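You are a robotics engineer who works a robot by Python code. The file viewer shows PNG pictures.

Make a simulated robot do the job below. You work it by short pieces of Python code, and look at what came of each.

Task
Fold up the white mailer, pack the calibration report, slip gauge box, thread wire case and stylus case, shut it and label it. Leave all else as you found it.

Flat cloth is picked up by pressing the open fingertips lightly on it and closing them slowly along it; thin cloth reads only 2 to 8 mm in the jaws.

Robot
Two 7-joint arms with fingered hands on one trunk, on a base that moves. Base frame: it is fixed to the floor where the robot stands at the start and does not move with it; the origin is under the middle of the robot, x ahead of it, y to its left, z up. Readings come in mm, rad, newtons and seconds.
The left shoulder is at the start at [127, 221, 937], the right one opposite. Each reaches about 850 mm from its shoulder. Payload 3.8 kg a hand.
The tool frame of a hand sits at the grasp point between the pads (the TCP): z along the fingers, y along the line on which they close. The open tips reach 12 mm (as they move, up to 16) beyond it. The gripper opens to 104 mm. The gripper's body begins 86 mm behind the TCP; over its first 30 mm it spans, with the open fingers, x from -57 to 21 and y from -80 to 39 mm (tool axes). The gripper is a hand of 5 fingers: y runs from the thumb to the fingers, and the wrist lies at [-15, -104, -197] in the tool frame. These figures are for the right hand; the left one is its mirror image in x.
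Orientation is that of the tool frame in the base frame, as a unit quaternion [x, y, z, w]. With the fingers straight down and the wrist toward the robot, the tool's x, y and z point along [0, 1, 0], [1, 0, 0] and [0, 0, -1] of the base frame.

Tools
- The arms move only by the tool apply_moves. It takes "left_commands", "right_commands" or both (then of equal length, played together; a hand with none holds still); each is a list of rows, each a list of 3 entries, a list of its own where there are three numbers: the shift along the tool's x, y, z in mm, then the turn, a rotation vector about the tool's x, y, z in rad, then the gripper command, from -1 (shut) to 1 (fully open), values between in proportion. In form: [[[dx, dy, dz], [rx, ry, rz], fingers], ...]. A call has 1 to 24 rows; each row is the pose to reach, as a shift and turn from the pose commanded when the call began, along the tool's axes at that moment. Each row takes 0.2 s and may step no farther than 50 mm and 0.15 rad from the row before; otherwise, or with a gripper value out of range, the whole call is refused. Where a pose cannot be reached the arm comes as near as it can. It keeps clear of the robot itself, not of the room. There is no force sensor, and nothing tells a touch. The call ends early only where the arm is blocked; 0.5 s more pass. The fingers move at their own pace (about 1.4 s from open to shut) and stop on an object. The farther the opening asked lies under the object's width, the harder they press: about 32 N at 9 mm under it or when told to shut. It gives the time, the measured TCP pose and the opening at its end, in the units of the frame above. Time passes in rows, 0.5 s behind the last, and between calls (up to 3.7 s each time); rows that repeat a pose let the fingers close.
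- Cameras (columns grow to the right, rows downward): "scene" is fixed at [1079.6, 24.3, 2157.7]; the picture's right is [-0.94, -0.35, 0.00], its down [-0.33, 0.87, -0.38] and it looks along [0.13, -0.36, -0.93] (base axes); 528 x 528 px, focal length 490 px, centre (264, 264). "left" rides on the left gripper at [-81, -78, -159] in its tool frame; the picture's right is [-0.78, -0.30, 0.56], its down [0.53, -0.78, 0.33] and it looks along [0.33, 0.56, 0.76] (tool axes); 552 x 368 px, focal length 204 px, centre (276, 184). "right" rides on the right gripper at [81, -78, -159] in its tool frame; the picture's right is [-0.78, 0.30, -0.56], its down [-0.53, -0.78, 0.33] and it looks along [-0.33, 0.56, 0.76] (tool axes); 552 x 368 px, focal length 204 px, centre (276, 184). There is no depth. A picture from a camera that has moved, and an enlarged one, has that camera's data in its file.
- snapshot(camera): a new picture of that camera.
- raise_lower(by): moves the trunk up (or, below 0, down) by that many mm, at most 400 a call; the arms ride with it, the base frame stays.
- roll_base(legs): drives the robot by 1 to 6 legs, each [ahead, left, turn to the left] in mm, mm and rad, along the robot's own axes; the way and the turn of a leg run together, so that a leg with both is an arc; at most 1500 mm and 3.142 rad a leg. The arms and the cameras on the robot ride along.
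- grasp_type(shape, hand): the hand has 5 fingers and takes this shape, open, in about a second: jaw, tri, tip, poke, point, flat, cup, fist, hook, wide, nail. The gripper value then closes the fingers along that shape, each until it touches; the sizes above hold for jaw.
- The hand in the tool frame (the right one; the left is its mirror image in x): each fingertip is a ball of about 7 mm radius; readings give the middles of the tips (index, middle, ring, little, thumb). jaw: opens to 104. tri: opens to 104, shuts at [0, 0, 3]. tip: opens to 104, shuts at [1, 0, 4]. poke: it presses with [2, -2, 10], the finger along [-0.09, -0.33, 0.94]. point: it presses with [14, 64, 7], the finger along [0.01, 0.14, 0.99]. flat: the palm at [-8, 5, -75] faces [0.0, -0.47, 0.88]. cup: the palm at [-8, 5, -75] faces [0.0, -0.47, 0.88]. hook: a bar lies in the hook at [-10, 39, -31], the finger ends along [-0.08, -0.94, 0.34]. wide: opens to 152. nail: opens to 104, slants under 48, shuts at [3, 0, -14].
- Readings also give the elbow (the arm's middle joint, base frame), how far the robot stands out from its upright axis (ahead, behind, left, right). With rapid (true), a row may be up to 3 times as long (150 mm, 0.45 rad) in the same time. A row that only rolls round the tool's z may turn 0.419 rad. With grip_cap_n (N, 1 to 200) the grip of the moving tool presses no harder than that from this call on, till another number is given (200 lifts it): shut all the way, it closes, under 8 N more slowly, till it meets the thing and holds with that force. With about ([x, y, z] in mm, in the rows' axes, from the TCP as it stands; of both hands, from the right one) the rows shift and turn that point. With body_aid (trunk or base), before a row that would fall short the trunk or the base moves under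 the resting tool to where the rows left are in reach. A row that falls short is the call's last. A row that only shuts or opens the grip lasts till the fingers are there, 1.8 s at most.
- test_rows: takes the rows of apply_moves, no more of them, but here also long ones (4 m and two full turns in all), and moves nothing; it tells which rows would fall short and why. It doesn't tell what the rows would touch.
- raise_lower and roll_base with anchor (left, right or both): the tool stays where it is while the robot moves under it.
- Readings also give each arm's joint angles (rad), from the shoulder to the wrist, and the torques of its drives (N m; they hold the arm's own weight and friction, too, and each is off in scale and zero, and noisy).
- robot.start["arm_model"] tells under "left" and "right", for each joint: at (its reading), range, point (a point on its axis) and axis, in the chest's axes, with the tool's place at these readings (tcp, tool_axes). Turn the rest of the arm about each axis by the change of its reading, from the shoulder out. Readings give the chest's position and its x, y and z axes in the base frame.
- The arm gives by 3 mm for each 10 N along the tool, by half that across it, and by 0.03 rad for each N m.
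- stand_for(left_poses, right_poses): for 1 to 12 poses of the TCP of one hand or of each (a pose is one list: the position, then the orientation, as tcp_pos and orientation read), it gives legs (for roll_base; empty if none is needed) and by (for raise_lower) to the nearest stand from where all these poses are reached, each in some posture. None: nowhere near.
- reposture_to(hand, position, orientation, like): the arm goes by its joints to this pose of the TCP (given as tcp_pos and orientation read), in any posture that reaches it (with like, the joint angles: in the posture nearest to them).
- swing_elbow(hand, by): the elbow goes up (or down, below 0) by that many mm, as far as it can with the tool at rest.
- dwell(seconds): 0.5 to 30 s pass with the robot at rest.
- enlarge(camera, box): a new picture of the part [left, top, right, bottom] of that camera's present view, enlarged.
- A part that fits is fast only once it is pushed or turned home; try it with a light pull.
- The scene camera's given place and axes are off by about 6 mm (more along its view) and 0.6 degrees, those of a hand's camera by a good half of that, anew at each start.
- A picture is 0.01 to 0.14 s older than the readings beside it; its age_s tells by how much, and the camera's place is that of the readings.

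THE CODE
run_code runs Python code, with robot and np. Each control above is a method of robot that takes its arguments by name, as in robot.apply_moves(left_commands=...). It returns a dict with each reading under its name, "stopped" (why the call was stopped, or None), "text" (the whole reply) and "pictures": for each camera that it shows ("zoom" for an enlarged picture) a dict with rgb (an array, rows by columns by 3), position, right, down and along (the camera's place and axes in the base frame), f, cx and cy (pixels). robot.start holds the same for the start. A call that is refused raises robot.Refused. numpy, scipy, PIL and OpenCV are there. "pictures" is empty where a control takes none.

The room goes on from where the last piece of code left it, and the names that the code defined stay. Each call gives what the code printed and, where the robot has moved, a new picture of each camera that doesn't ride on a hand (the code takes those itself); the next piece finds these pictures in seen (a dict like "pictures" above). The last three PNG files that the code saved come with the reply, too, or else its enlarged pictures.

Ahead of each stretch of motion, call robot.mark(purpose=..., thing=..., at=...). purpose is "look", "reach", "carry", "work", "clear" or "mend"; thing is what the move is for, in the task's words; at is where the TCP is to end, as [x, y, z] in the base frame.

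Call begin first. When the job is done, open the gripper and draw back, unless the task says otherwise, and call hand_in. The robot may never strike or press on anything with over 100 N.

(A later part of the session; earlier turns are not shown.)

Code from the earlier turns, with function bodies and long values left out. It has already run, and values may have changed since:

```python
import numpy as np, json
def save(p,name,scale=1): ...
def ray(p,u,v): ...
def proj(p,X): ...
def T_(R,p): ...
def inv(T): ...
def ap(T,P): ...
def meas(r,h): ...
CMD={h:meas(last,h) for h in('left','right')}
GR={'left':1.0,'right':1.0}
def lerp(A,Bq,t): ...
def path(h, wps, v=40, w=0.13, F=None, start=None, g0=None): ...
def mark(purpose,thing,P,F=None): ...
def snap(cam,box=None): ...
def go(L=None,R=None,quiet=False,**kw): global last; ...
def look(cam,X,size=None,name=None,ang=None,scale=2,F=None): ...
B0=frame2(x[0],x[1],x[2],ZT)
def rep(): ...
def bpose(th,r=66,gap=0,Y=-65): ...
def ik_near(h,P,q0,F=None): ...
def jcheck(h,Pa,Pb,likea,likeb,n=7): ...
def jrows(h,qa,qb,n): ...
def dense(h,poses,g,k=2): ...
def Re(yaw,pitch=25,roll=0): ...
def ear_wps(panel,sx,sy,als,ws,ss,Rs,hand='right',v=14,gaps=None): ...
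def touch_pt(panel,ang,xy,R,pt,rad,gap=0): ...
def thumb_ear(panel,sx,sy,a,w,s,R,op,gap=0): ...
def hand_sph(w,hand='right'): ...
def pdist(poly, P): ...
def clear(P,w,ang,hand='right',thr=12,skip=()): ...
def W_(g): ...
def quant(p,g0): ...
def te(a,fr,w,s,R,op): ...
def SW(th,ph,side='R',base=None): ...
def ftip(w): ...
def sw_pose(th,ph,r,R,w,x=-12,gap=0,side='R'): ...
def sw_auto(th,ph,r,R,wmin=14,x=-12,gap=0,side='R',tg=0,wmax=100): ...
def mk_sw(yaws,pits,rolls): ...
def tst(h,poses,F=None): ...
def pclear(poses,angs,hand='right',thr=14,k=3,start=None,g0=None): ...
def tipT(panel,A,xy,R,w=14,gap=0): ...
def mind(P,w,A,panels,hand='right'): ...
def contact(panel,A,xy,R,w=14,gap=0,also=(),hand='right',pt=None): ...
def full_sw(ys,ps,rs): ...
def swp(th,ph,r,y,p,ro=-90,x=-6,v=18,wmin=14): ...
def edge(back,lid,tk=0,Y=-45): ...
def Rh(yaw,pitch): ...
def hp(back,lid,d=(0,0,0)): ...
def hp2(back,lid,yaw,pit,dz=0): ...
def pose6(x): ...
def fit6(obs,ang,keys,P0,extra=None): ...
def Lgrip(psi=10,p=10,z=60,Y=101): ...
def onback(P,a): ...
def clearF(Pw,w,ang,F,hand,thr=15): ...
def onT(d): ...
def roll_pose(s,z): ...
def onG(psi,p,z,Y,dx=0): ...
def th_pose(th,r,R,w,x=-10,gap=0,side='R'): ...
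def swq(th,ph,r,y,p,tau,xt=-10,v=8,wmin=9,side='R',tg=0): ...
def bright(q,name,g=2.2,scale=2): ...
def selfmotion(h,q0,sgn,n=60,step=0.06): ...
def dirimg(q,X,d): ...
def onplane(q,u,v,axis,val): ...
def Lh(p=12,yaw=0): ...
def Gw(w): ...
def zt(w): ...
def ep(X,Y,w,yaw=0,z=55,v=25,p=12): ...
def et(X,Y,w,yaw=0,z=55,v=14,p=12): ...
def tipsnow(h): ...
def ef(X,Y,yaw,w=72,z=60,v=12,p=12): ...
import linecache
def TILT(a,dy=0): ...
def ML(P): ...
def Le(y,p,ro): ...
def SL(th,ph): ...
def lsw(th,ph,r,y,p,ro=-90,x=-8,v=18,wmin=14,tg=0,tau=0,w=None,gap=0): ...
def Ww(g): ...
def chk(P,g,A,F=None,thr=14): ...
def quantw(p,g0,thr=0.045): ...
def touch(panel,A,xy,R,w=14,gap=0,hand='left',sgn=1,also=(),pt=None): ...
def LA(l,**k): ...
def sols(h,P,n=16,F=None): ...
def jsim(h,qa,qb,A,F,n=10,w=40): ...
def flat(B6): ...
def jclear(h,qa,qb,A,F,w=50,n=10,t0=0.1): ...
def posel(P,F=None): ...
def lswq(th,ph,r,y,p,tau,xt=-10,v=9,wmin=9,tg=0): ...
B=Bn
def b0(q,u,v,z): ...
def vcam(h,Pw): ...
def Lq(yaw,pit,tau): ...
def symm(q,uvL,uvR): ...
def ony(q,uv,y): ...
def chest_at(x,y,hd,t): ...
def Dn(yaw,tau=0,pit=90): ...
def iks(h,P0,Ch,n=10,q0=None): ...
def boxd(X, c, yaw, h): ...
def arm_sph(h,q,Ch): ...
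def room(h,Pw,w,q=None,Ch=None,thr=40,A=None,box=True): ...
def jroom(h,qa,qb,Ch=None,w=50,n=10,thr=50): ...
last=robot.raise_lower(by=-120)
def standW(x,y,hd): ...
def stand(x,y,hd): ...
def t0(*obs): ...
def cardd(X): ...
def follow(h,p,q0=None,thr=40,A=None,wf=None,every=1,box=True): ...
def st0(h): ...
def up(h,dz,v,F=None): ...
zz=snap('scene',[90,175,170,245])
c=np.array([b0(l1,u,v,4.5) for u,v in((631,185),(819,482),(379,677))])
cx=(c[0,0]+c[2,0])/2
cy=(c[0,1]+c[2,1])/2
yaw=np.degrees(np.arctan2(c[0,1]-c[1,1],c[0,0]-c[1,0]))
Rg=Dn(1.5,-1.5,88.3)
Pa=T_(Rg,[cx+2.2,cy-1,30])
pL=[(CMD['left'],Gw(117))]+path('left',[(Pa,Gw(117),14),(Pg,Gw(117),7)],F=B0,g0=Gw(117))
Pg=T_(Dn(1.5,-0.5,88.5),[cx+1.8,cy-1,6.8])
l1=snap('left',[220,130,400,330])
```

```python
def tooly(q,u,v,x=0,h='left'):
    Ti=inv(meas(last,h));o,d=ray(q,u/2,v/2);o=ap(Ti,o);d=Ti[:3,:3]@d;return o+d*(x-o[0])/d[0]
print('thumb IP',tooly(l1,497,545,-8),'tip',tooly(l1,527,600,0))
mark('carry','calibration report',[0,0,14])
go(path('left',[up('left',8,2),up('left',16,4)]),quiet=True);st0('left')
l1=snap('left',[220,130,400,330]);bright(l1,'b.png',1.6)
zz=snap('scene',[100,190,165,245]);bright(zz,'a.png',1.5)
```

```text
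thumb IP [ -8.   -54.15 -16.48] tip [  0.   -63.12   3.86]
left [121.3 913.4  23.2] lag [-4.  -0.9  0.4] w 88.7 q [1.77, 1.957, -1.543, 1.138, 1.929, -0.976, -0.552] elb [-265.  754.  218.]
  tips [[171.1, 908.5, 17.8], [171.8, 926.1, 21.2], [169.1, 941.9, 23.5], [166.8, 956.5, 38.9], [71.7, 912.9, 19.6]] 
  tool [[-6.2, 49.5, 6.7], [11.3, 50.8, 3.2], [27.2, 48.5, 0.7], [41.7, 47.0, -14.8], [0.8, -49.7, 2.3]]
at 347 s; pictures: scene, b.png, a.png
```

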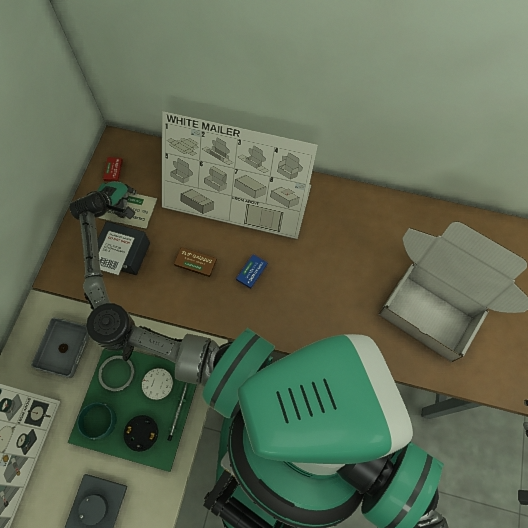

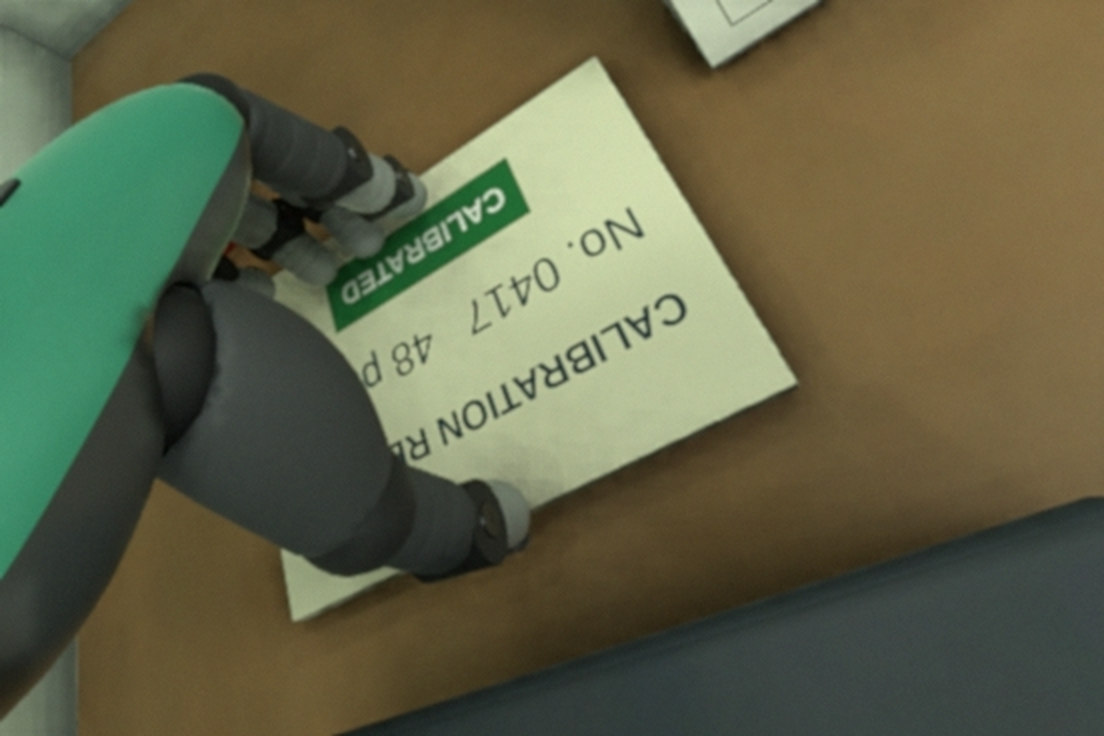

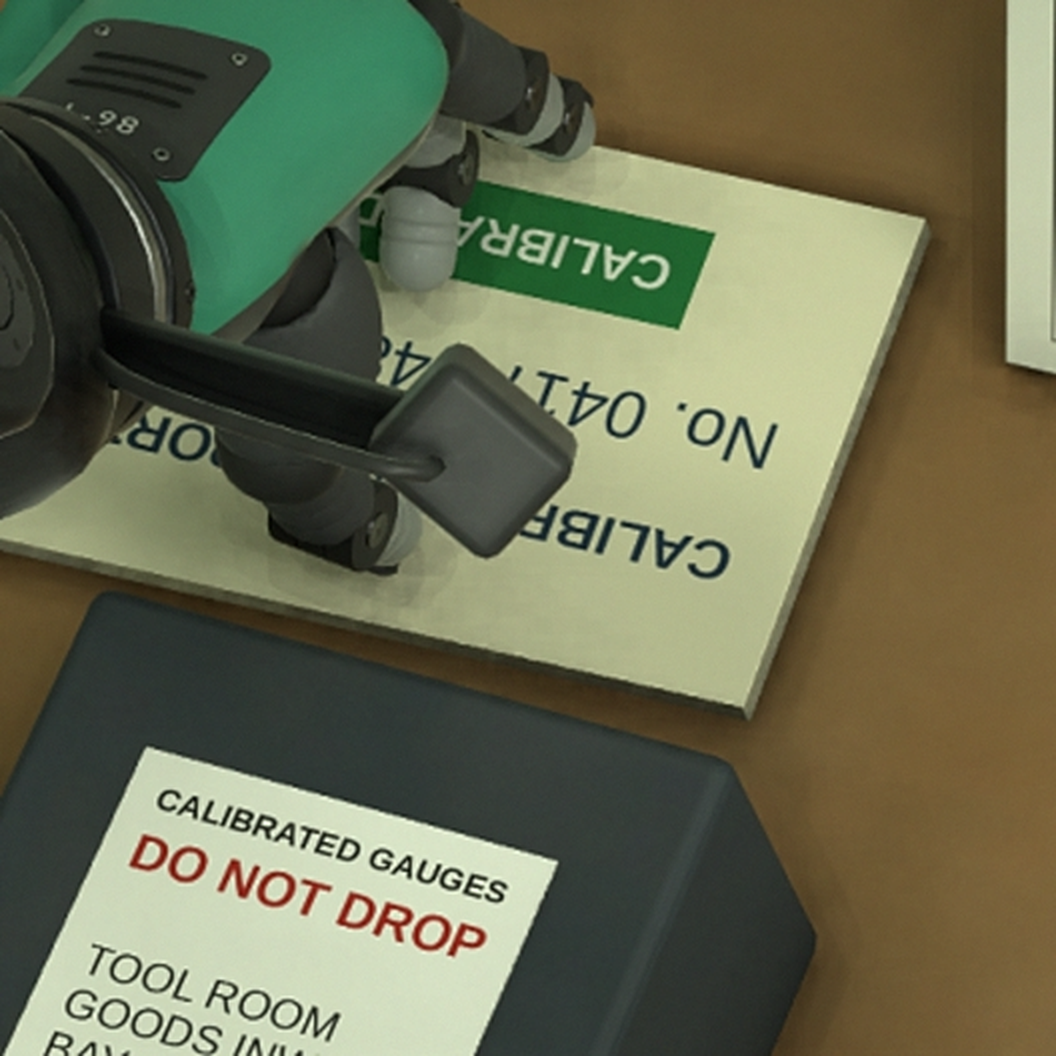

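```python
z4=snap('scene',[140,222,152,234]);bright(z4,'a.png',1.8)
z5=snap('scene',[149,196,161,208]);bright(z5,'b.png',1.8)
X=ap(B0,[80,841,0]);print((proj(z4,X+[0,0,1])-proj(z4,X))*2,z4['f'])
c=np.array([b0(l1,u,v,4.5) for u,v in((596,56),(799,384),(294,621))]);print(c[:,:2].round(1).tolist())
print(tipsnow('left'))
```

```text
[-2.32 -4.76] 7836.3
[[186.3, 843.3], [79.9, 841.7], [77.9, 991.0]]
[[ -6.1   26.32   2.54]
 [ 11.48   1.48   2.74]
 [ 27.7    0.8   -1.42]
 [ 42.32   4.16 -13.47]
 [  0.4   -6.08   1.64]]
at 350 s; pictures: scene, a.png, b.png
```

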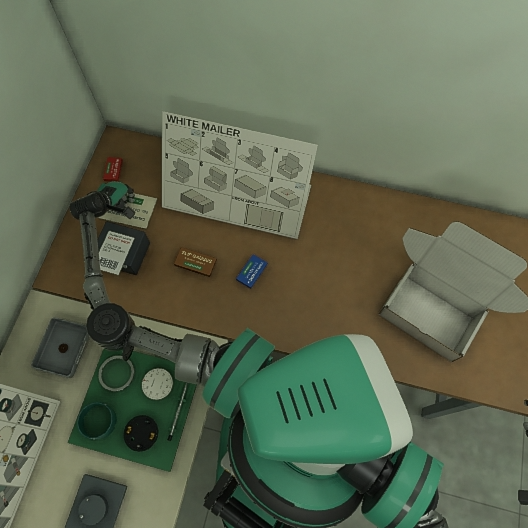

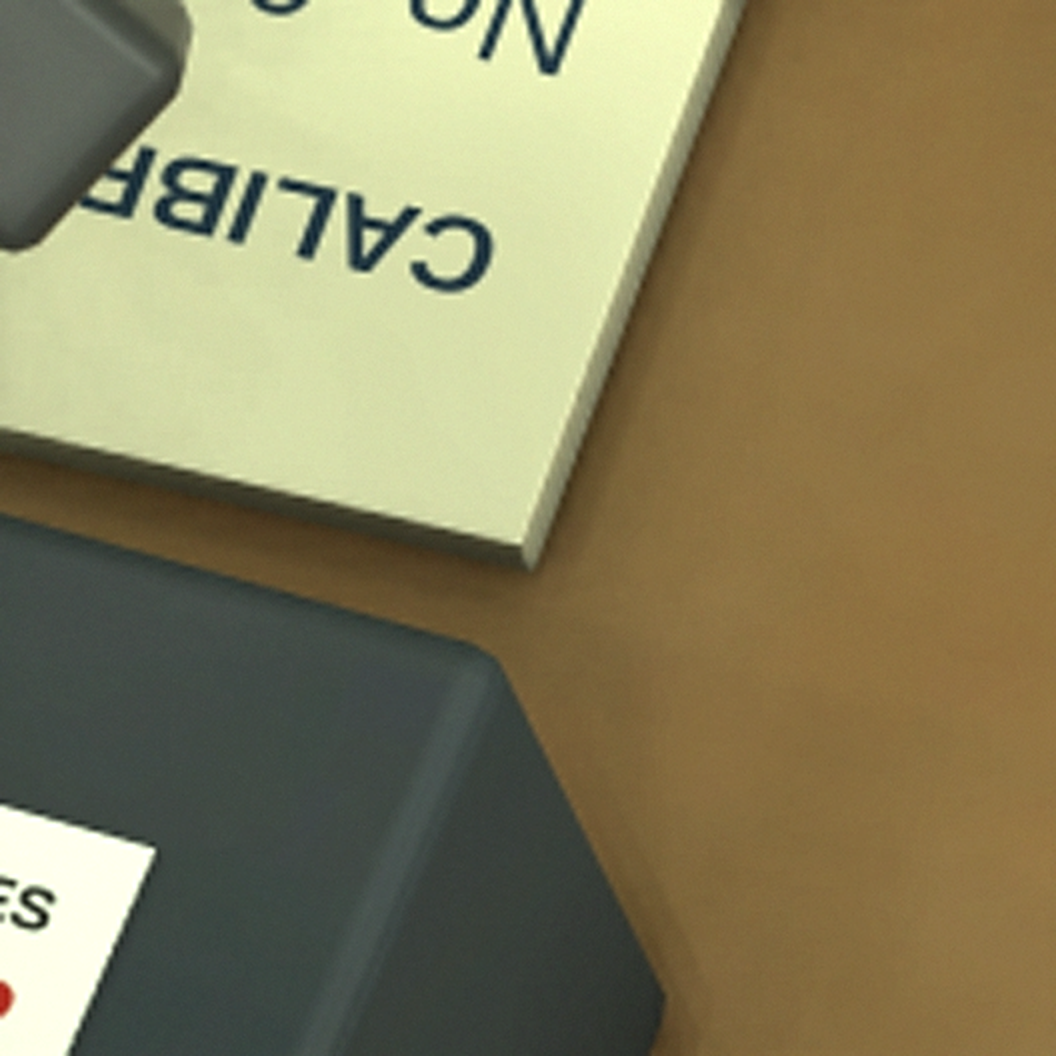

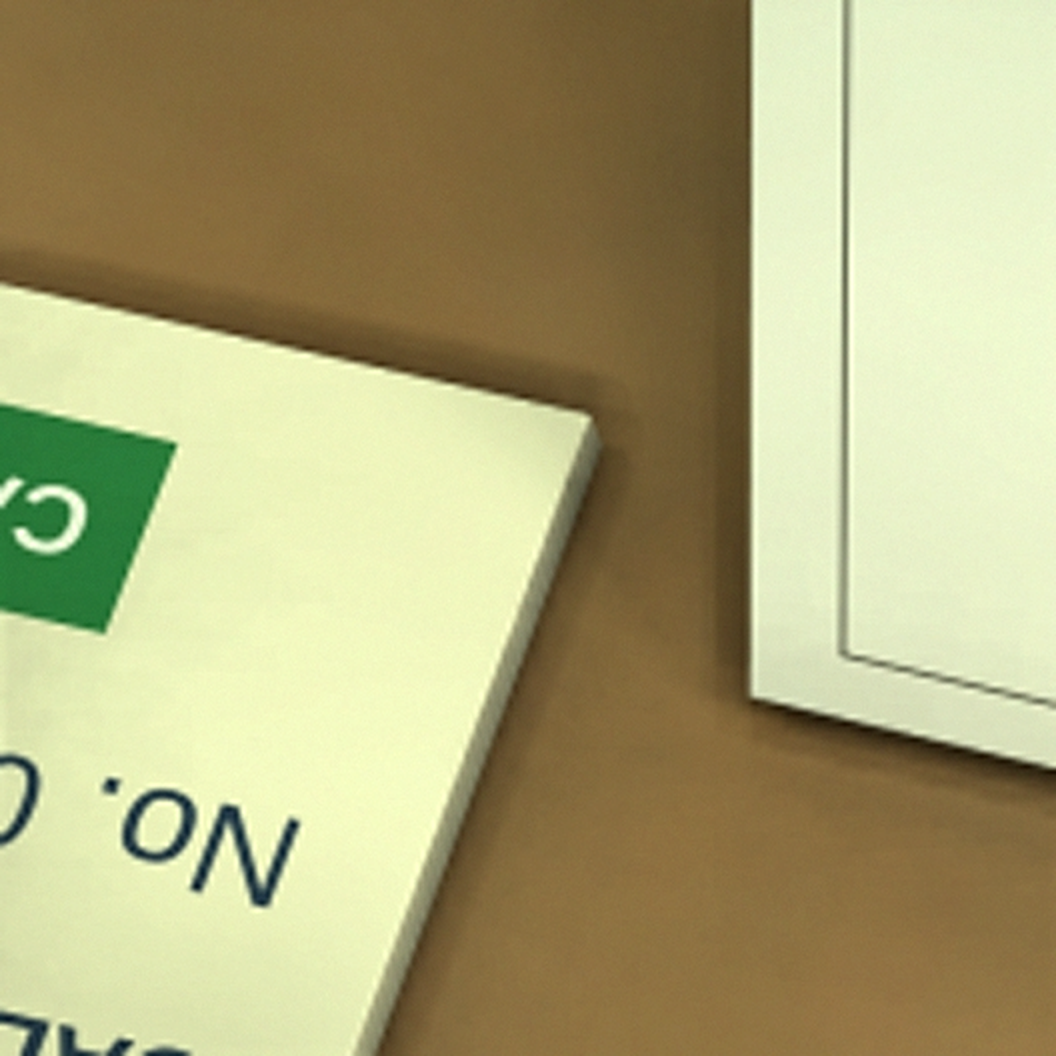

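```python
import inspect
s=snap('scene');save(s,'s.png',2)
q=snap('left');bright(q,'l.png',1.3)
print(last['text'])
z=look('scene',[100,800,0],size=200,name='z.png',F=B0)
```

```text
t: 344.8
left_tcp_pos: [1701.1, -485.2, 873.2]
left_orientation: [0.998, 0.069, -0.003, 0.013]
left_grip_width: 88.7
left_shape: wide
left_fingertips: [[-6.2, 49.5, 6.7], [11.3, 50.8, 3.2], [27.2, 48.5, 0.7], [41.7, 47.0, -14.8], [0.8, -49.7, 2.3]]
left_joint angles: [1.77, 1.957, -1.543, 1.138, 1.929, -0.976, -0.552]
left_joint torques: [0.38, 0.38, 8.04, -1.8, 0.4, 0.34, -0.02]
left_elbow: [1500.1, -119.0, 1068.1]
right_tcp_pos: [535.8, -288.5, 994.6]
right_orientation: [0.939, 0.168, 0.052, 0.295]
right_grip_width: 40.9
right_shape: jaw
right_fingertips: [[5.6, 26.6, 4.1], [-11.0, 28.0, 3.9], [-27.6, 28.0, 0.8], [-42.3, 29.8, -11.7], [0.7, -28.5, 2.7]]
right_joint angles: [1.951, 2.314, -1.532, 2.218, 2.531, -0.826, -1.004]
right_joint torques: [-0.51, -1.82, 7.84, -0.03, 0.79, 0.62, 0.03]
right_elbow: [585.9, 188.4, 1041.5]
left joints allow a turn about the tool's z of: [0.524, -2.443]
trunk travel left (down, up): [-150.0, 306.0]
robot x, y, heading: [1007.3, -8.0, -1.802]
stands out: [430.0, 349.0, 853.0, 580.0]
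chest position: [997.3, -47.9, 1074.6]
chest axes: [[-0.2211, -0.9454, -0.2396], [0.9737, -0.2277, -0.0001], [-0.0545, -0.2334, 0.9709]]
at 350 s; pictures: s.png, l.png, z.png
```

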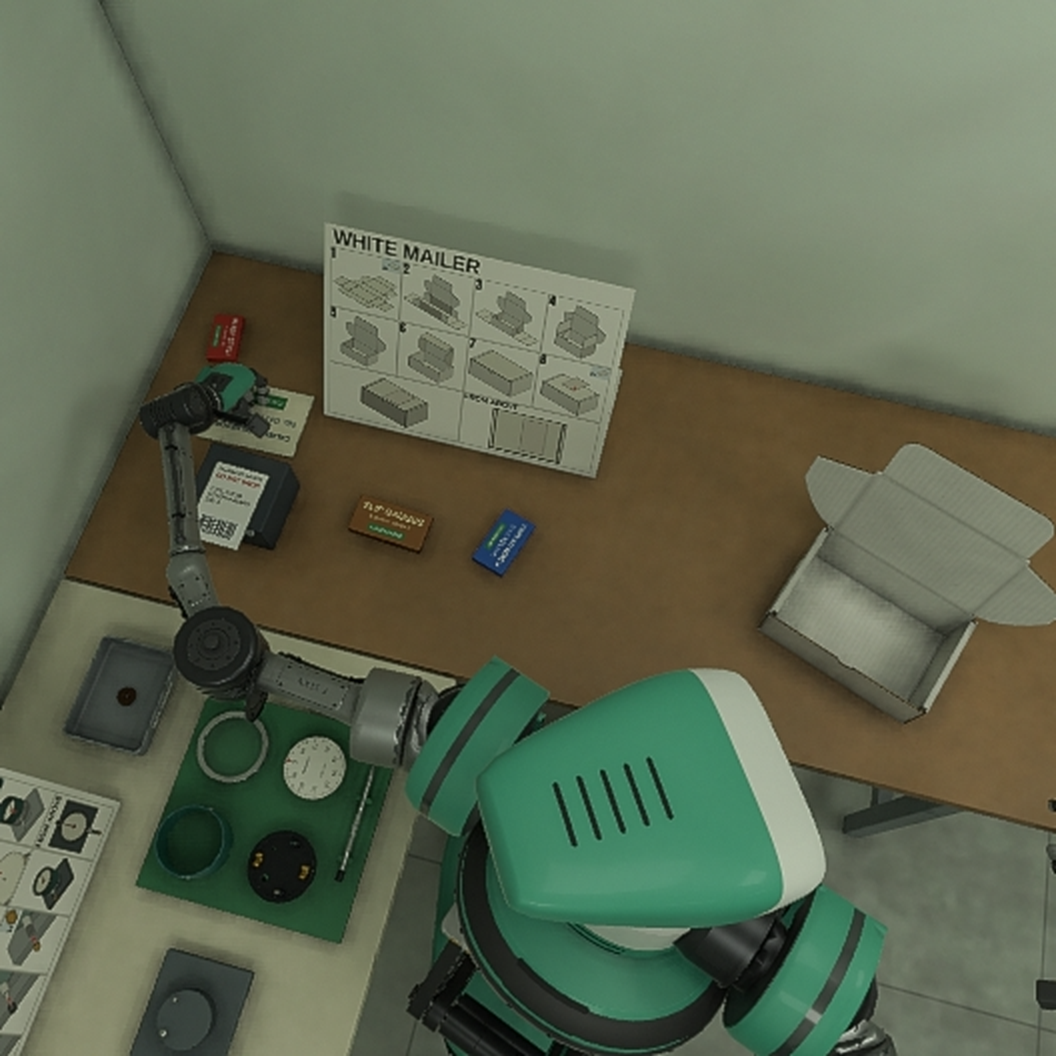

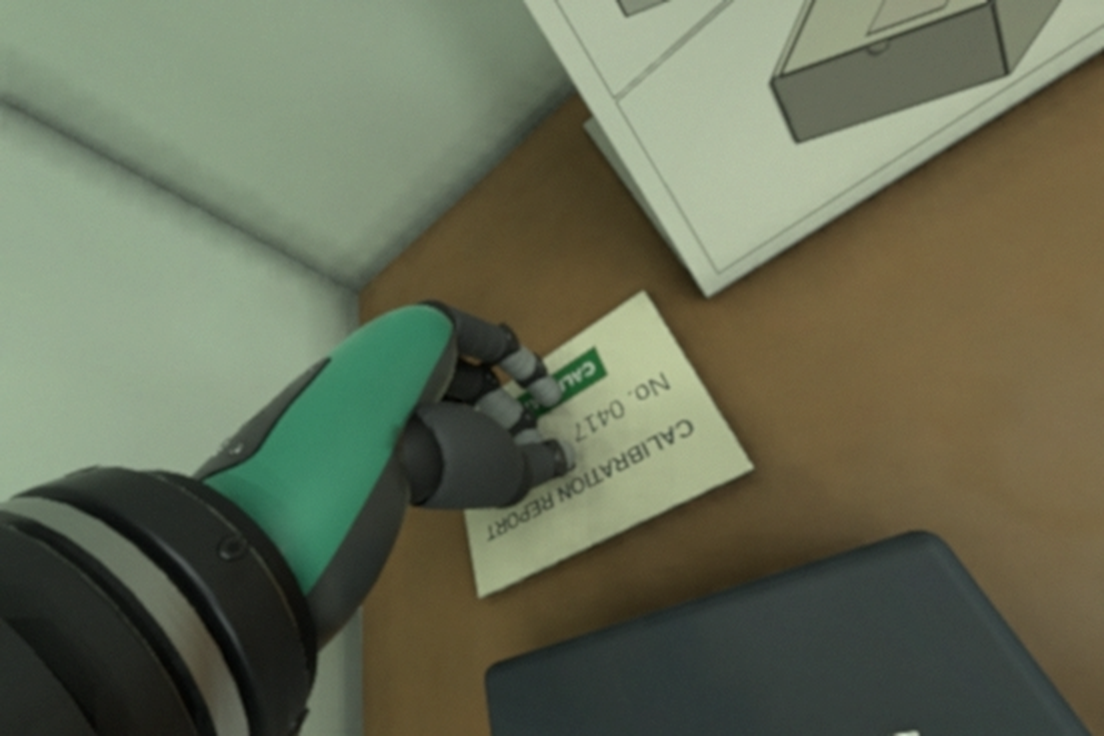

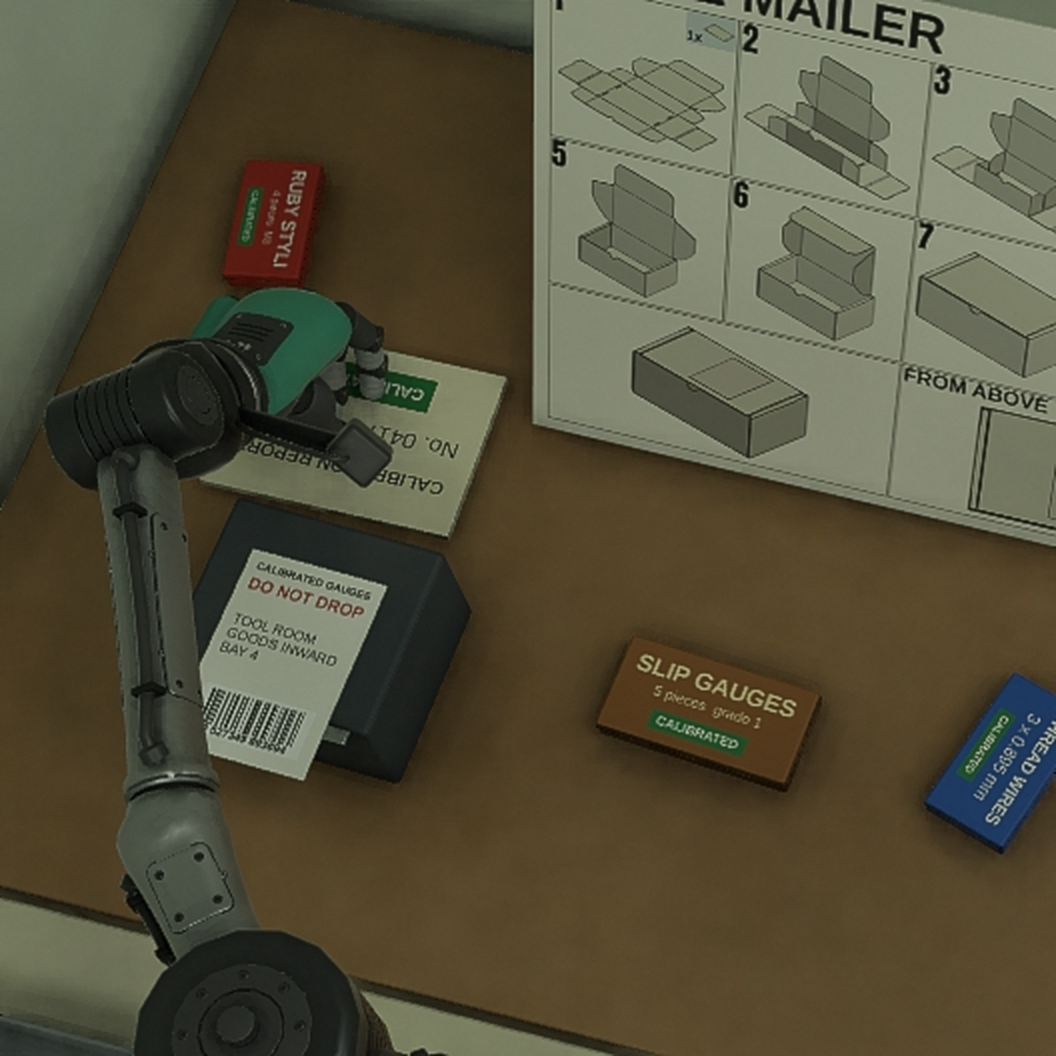

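```python
P=T_(Dn(1,4,88.5),[132,915,24])
mark('mend','calibration report',[132,915,10],F=B0)
p=[(B0@lerp(inv(B0)@CMD['left'],P,s),Gw(117)) for s in (0.34,0.67,1,1,1)]
follow('left',p[2:3])
go(L=p,quiet=True);st0('left')
print(tipsnow('left').round(1))
q=snap('left');bright(q,'l.png',1.3)
z=look('left',[131,917,0],size=200,F=B0);bright(z,'z.png',1.3)
```

```text
[132. 915.  24.] [1.74, 1.95, -1.53, 1.18, 1.86, -0.92, -0.52]  elbz 222 ['printer:th0 11']
left [130.9 916.4  24.3] lag [-1.1  1.4  0.3] w 114.8 q [1.738, 1.957, -1.522, 1.183, 1.855, -0.929, -0.517] elb [-266.  752.  223.]
  tips [[196.3, 911.7, 26.6], [196.4, 928.3, 25.4], [196.1, 945.3, 32.0], [192.4, 958.6, 52.3], [64.3, 915.3, 25.3]] 
  tool [[-5.8, 65.3, -1.1], [10.7, 65.7, 1.2], [28.1, 65.9, -4.2], [42.8, 62.9, -23.7], [0.3, -66.6, -2.6]]
[[ -5.8  63.2  -1.8]
 [ 11.4  63.4  -1.6]
 [ 27.8  63.5  -5.4]
 [ 42.7  60.7 -24.5]
 [ -0.  -68.2  -2.8]]
at 352 s; pictures: scene, l.png, z.png
```

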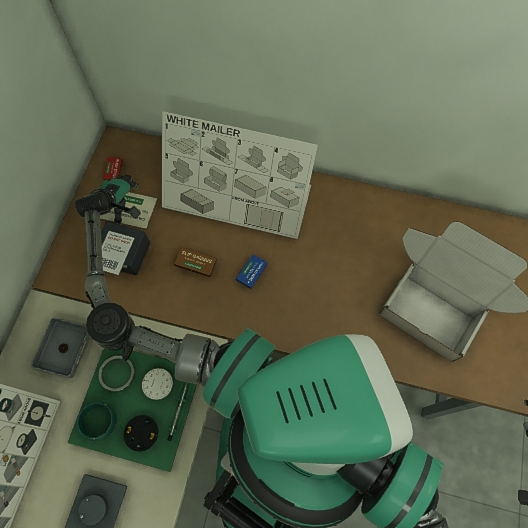

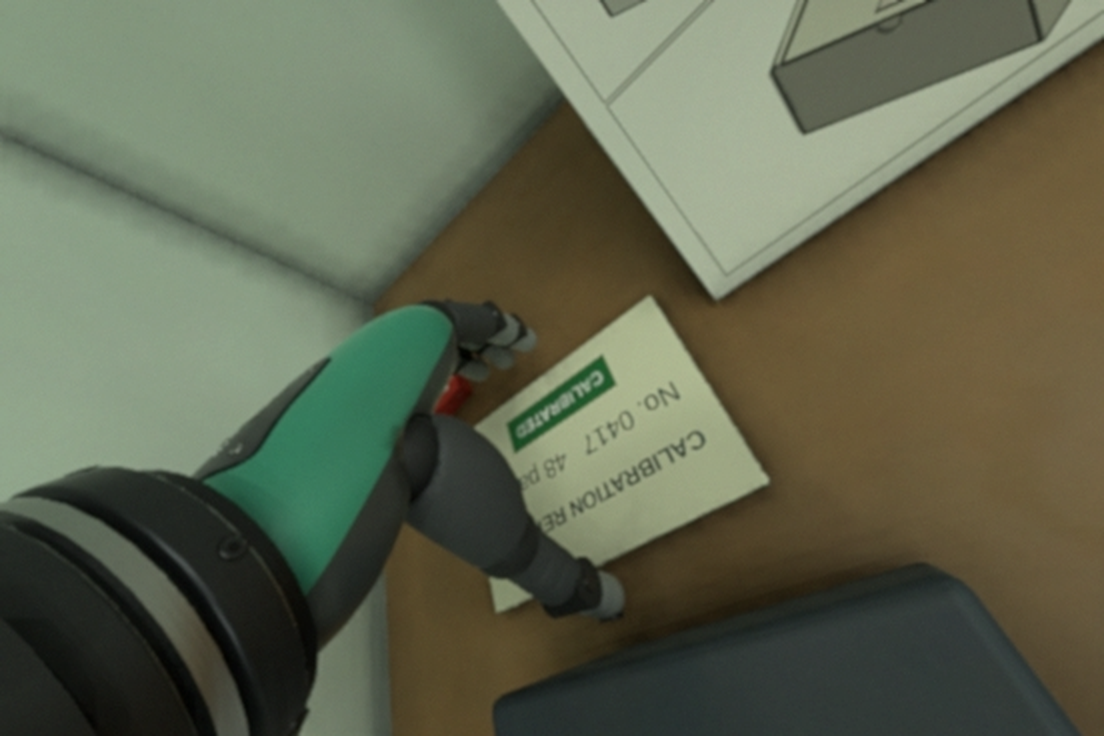

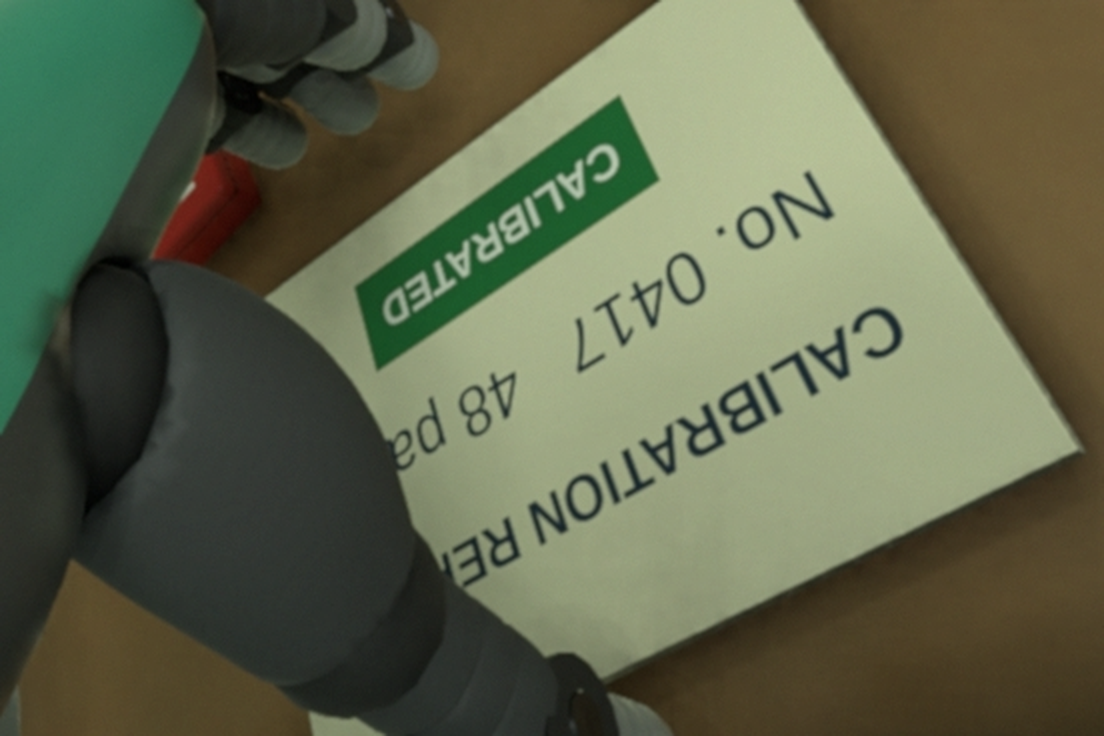

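```python
for u,v in[(650,296),(769,481),(497,611)]: print(b0(q,u,v,5.5).round(1))
for u,v in[(658,0),(270,293),(1083,448),(605,678)]: print(b0(z,u,v,5.5).round(1))
M=inv(B0)@meas(last,'left');print(ap(M,tipsnow('left')).round(1))
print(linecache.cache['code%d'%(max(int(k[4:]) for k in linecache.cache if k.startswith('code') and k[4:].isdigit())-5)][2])
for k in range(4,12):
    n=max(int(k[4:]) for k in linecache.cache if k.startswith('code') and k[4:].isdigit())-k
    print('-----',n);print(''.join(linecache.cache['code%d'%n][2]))
```

```text
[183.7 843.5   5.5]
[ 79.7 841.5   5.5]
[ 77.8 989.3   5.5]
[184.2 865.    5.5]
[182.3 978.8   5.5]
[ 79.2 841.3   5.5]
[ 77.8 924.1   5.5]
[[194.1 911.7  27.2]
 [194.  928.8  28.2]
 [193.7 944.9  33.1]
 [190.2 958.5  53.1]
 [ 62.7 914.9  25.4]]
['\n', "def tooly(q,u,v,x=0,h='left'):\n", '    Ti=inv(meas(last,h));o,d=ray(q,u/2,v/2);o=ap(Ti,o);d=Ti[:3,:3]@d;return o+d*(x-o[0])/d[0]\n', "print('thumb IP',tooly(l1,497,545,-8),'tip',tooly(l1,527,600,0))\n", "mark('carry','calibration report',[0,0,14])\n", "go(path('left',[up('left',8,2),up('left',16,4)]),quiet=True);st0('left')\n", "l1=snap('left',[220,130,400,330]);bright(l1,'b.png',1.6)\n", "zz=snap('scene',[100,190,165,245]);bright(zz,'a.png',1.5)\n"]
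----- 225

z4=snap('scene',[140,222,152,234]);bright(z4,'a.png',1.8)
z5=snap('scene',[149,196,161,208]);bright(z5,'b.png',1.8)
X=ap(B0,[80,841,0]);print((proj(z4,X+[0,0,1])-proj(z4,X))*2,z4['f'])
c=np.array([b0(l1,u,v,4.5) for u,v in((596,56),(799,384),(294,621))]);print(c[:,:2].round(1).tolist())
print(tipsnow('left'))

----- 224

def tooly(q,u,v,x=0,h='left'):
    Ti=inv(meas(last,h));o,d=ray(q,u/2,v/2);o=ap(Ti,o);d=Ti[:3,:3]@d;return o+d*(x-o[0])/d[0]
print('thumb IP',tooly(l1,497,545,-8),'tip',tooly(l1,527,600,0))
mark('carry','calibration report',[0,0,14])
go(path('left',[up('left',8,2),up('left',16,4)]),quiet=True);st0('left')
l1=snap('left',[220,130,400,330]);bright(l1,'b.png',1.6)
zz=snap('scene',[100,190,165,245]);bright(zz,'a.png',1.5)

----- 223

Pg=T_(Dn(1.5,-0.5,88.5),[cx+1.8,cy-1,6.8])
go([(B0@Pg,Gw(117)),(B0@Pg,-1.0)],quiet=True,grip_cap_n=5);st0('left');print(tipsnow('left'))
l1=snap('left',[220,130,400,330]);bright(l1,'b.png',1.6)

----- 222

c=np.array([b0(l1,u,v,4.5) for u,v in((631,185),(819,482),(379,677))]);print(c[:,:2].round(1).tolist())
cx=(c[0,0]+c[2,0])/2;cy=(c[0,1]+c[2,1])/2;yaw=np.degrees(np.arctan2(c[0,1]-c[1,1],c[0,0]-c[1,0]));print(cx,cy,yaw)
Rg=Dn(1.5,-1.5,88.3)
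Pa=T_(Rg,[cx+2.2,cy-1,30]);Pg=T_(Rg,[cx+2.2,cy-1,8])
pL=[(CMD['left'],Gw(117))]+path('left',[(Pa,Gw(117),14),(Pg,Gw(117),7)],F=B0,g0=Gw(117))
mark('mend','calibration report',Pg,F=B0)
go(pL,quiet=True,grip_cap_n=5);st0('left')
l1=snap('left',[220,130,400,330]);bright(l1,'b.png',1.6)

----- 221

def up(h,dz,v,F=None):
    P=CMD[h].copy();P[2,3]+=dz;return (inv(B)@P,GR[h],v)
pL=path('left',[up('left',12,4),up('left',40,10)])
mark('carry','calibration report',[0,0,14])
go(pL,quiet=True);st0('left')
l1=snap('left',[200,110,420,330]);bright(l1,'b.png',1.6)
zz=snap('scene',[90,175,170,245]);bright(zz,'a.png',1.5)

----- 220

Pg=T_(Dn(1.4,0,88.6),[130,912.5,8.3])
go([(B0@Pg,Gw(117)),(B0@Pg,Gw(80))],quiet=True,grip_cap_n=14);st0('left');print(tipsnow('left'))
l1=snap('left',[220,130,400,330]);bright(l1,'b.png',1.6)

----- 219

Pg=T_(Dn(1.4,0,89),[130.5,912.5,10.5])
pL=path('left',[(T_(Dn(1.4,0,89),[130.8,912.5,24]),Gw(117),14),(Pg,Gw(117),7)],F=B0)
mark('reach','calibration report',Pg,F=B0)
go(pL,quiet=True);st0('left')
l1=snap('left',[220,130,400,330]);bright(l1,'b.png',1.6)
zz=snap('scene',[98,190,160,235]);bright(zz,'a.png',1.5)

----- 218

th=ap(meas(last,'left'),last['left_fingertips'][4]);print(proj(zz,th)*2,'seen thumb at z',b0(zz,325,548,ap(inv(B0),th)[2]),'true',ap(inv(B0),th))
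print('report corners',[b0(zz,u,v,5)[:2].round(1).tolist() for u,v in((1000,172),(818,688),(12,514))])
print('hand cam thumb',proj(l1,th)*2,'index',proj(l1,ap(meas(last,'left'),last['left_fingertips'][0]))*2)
at 352 s; pictures: scene
```

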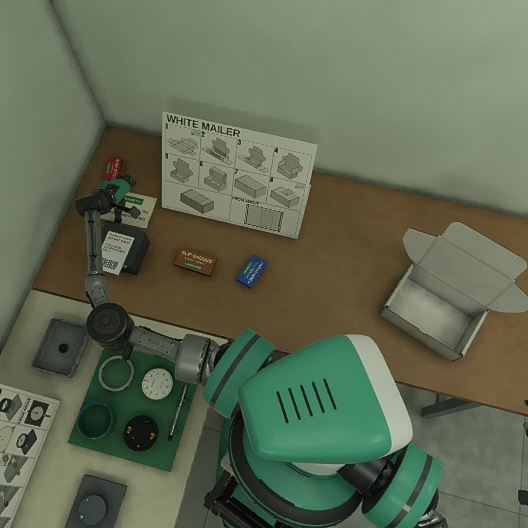

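```python
P1=T_(Dn(1,3.3,89.2),[132.6,915,11.5])
P0=inv(B0)@CMD['left']
p=[(B0@lerp(P0,P1,s),Gw(110.5)) for s in (0.4,0.75,1,1)]
go(L=p,quiet=True,grip_cap_n=4);st0('left')
def tips0(h): return ap(inv(B0)@CMD[h],tipsnow(h))
print(tips0('left').round(1))
l1=snap('left',[220,130,400,330]);bright(l1,'b.png',1.6)
print(robot.test_rows(left_commands=[[[0,0,0],[0,0,0],GR['left']]])['text'])
```

```text
left [130.2 915.7  12.6] lag [-2.4  0.7  1.1] w 109.9 q [1.738, 1.948, -1.559, 1.175, 1.873, -0.906, -0.527] elb [-265.  751.  221.]
  tips [[192.2, 911.1, 13.0], [193.0, 927.7, 12.2], [192.7, 944.5, 16.6], [188.8, 958.4, 37.5], [70.3, 914.1, 10.5]] 
  tool [[-5.9, 61.9, 0.3], [10.6, 63.0, 2.3], [27.7, 63.1, -1.0], [43.0, 59.9, -21.0], [-0.4, -60.0, 1.0]]
[[192.2 910.4  12. ]
 [193.1 927.5  12. ]
 [192.9 943.6  16. ]
 [189.5 958.   38. ]
 [ 69.9 914.   11. ]]
every row is in reach
left fingertips at the last pose, as now bent (base frame): [[1706.0, -556.0, 862.0], [1723.0, -555.0, 862.0], [1739.0, -553.0, 866.0], [1753.0, -548.0, 888.0], [1696.0, -434.0, 861.0]]
at 353 s; pictures: scene, b.png
```

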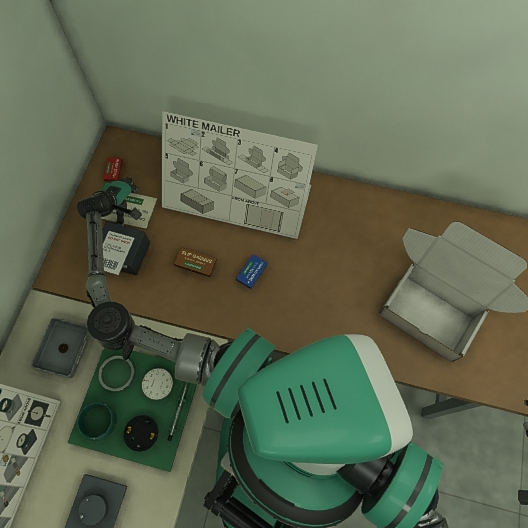

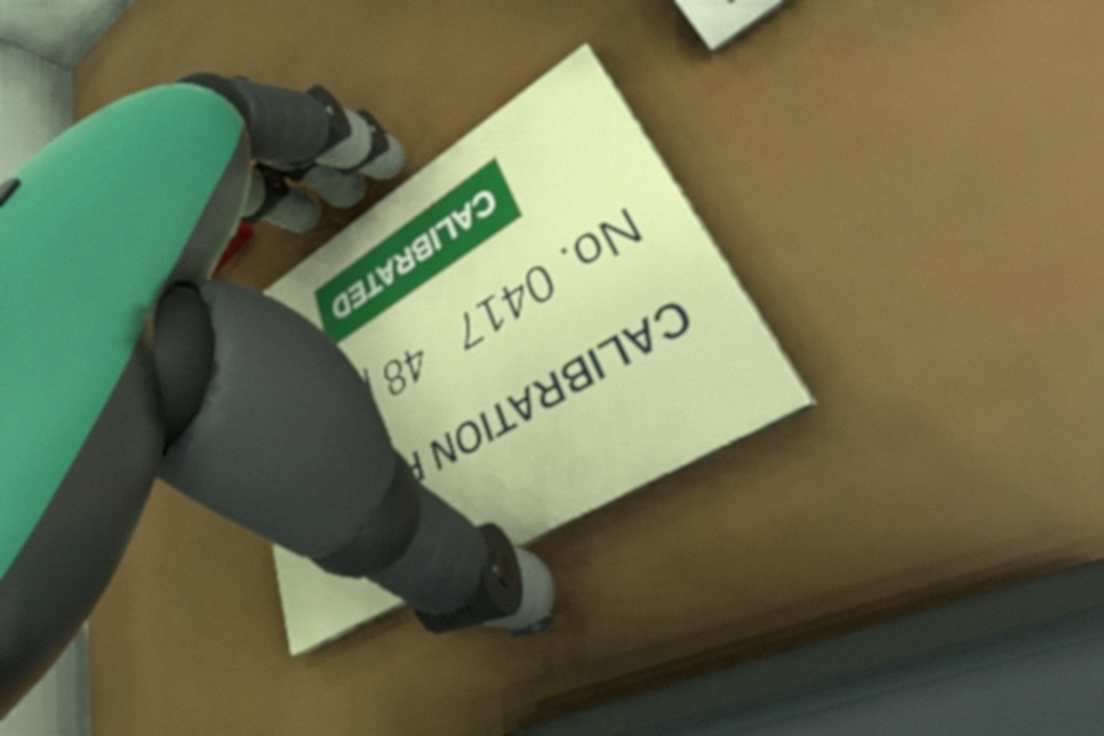

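```python
P2=T_(Dn(1,3.3,89.8),[132.6,915,7.5])
go(L=[(B0@P2,Gw(110.5))]*2,quiet=True,grip_cap_n=4);st0('left')
print(tips0('left').round(1))
```

```text
left [130.2 915.6   7.8] lag [-2.4  0.6  0.3] w 109.1 q [1.737, 1.934, -1.564, 1.157, 1.878, -0.911, -0.531] elb [-259.  751.  221.]
  tips [[191.6, 911.7, 5.2], [191.7, 928.3, 7.3], [192.8, 944.3, 10.8], [189.2, 958.3, 31.7], [66.6, 914.5, 7.2]] 
  tool [[-5.2, 61.3, 2.5], [11.5, 61.7, 1.5], [27.7, 63.1, -1.0], [43.0, 59.9, -21.0], [0.1, -63.6, 0.4]]
[[191.2 910.6   7. ]
 [192.1 927.6   8. ]
 [192.9 943.6  12. ]
 [189.5 958.   33. ]
 [ 66.9 914.4   8. ]]
at 354 s; pictures: scene
```

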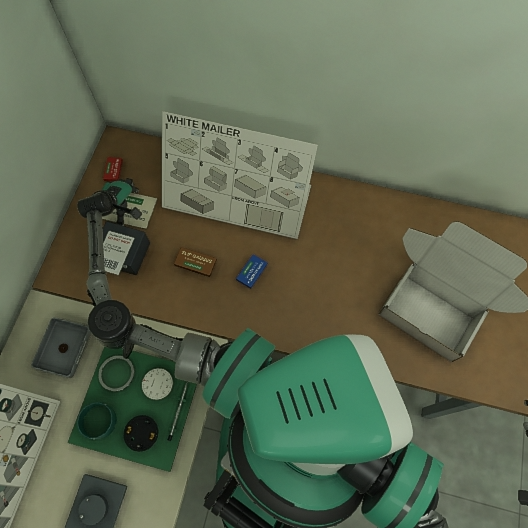

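```python
P3=T_(Dn(1,3.3,89.8),[134.0,915,8.1])
go(L=[(B0@P3,Gw(110.5)),(B0@P3,Gw(90))],quiet=True,grip_cap_n=4);st0('left')
print(tips0('left').round(1))
l1=snap('left',[220,130,400,330]);bright(l1,'b.png',1.6)
print(last['text'])
```

```text
left [132.9 916.2  10.6] lag [-1.1  1.2  2.5] w 96.1 q [1.735, 1.93, -1.56, 1.154, 1.874, -0.915, -0.527] elb [-257.  750.  222.]
  tips [[187.3, 911.1, 7.1], [192.7, 928.6, 8.5], [184.2, 943.7, 12.4], [183.7, 958.3, 29.1], [71.4, 915.6, 9.2]] 
  tool [[-6.4, 54.3, 3.3], [11.0, 60.1, 3.0], [26.5, 51.9, 0.1], [42.1, 51.8, -15.7], [0.6, -61.5, 1.2]]
[[187.1 910.    5. ]
 [191.1 927.7   7. ]
 [182.7 942.7  11. ]
 [182.3 956.8  28. ]
 [ 70.8 913.9   8. ]]
t: 354.9
left_tcp_pos: [1705.1, -496.4, 860.6]
left_orientation: [0.997, 0.066, 0.031, 0.0]
left_grip_width: 96.1
left_shape: wide
left_fingertips: [[-6.4, 54.3, 3.3], [11.0, 60.1, 3.0], [26.5, 51.9, 0.1], [42.1, 51.8, -15.7], [0.6, -61.5, 1.2]]
left_joint angles: [1.735, 1.93, -1.56, 1.154, 1.874, -0.915, -0.527]
left_joint torques: [0.31, 1.42, 6.85, -1.64, 0.13, 0.03, 0.0]
left_elbow: [1496.8, -127.4, 1071.7]
right_tcp_pos: [535.5, -288.3, 994.4]
right_orientation: [0.939, 0.168, 0.053, 0.297]
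right_grip_width: 40.9
right_shape: jaw
right_fingertips: [[5.6, 26.6, 4.1], [-11.0, 28.0, 3.9], [-27.6, 28.0, 0.8], [-42.3, 29.8, -11.7], [0.7, -28.5, 2.7]]
right_joint angles: [1.951, 2.314, -1.532, 2.218, 2.531, -0.826, -1.004]
right_joint torques: [-0.54, -1.73, 7.7, -0.06, 0.75, 0.62, 0.0]
right_elbow: [585.9, 188.4, 1041.5]
left joints allow a turn about the tool's z of: [0.698, -2.443]
trunk travel left (down, up): [-150.0, 306.0]
robot x, y, heading: [1007.3, -8.0, -1.802]
stands out: [430.0, 349.0, 856.0, 580.0]
chest position: [996.9, -47.6, 1074.7]
chest axes: [[-0.2209, -0.9455, -0.2394], [0.9737, -0.2277, 0.0004], [-0.0549, -0.233, 0.9709]]
at 355 s; pictures: scene, b.png
```

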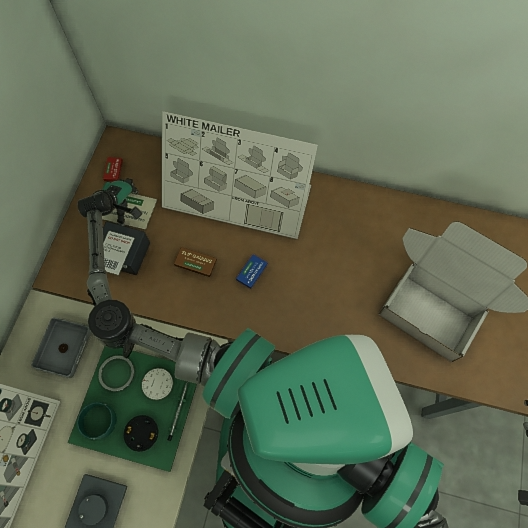

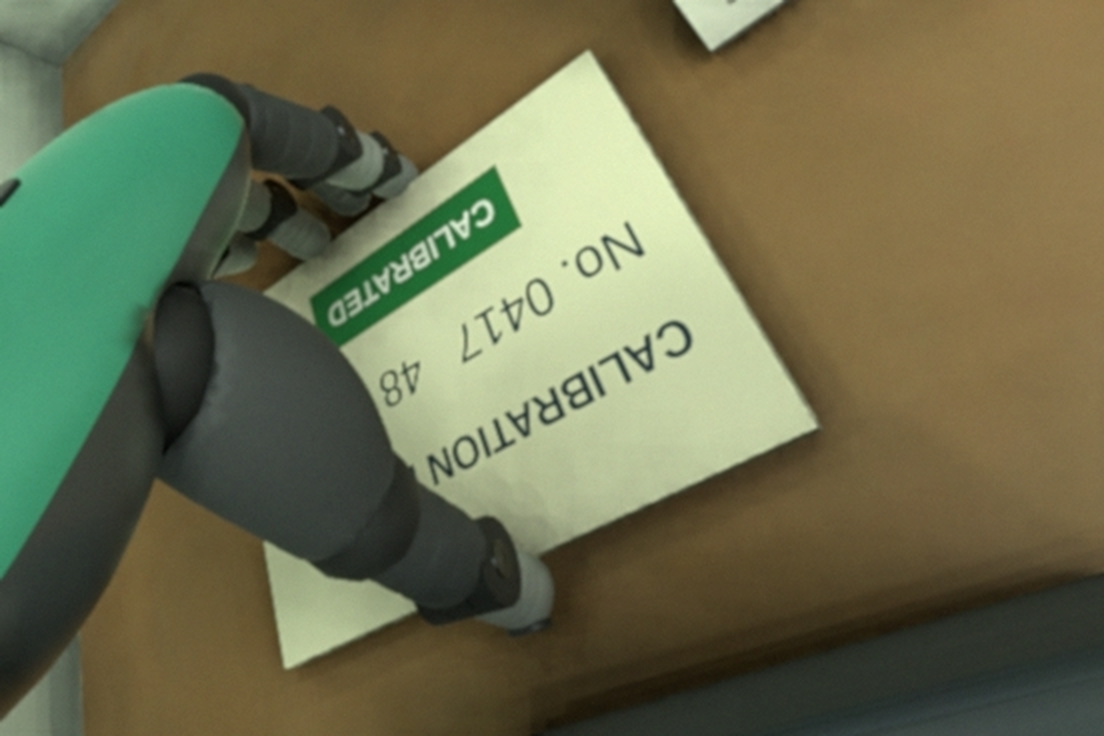

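```python
print(tips0('left').round(1))
for u,v in[(589,51),(819,428),(286,668)]: print(b0(l1,u,v,5).round(1))
a=snap('left',[255,160,315,215]);bright(a,'a.png',1.8)
b=snap('left',[280,260,340,315]);bright(b,'b.png',1.8)
zz=snap('scene',[100,185,160,240]);bright(zz,'c.png',1.5)
```

```text
[[187.1 910.    5. ]
 [191.1 927.7   7. ]
 [182.7 942.7  11. ]
 [182.3 956.8  28. ]
 [ 70.8 913.9   8. ]]
[181.7 842.9   5. ]
[ 76.4 842.6   5. ]
[ 76.7 990.8   5. ]
at 355 s; pictures: scene, a.png, b.png, c.png
```

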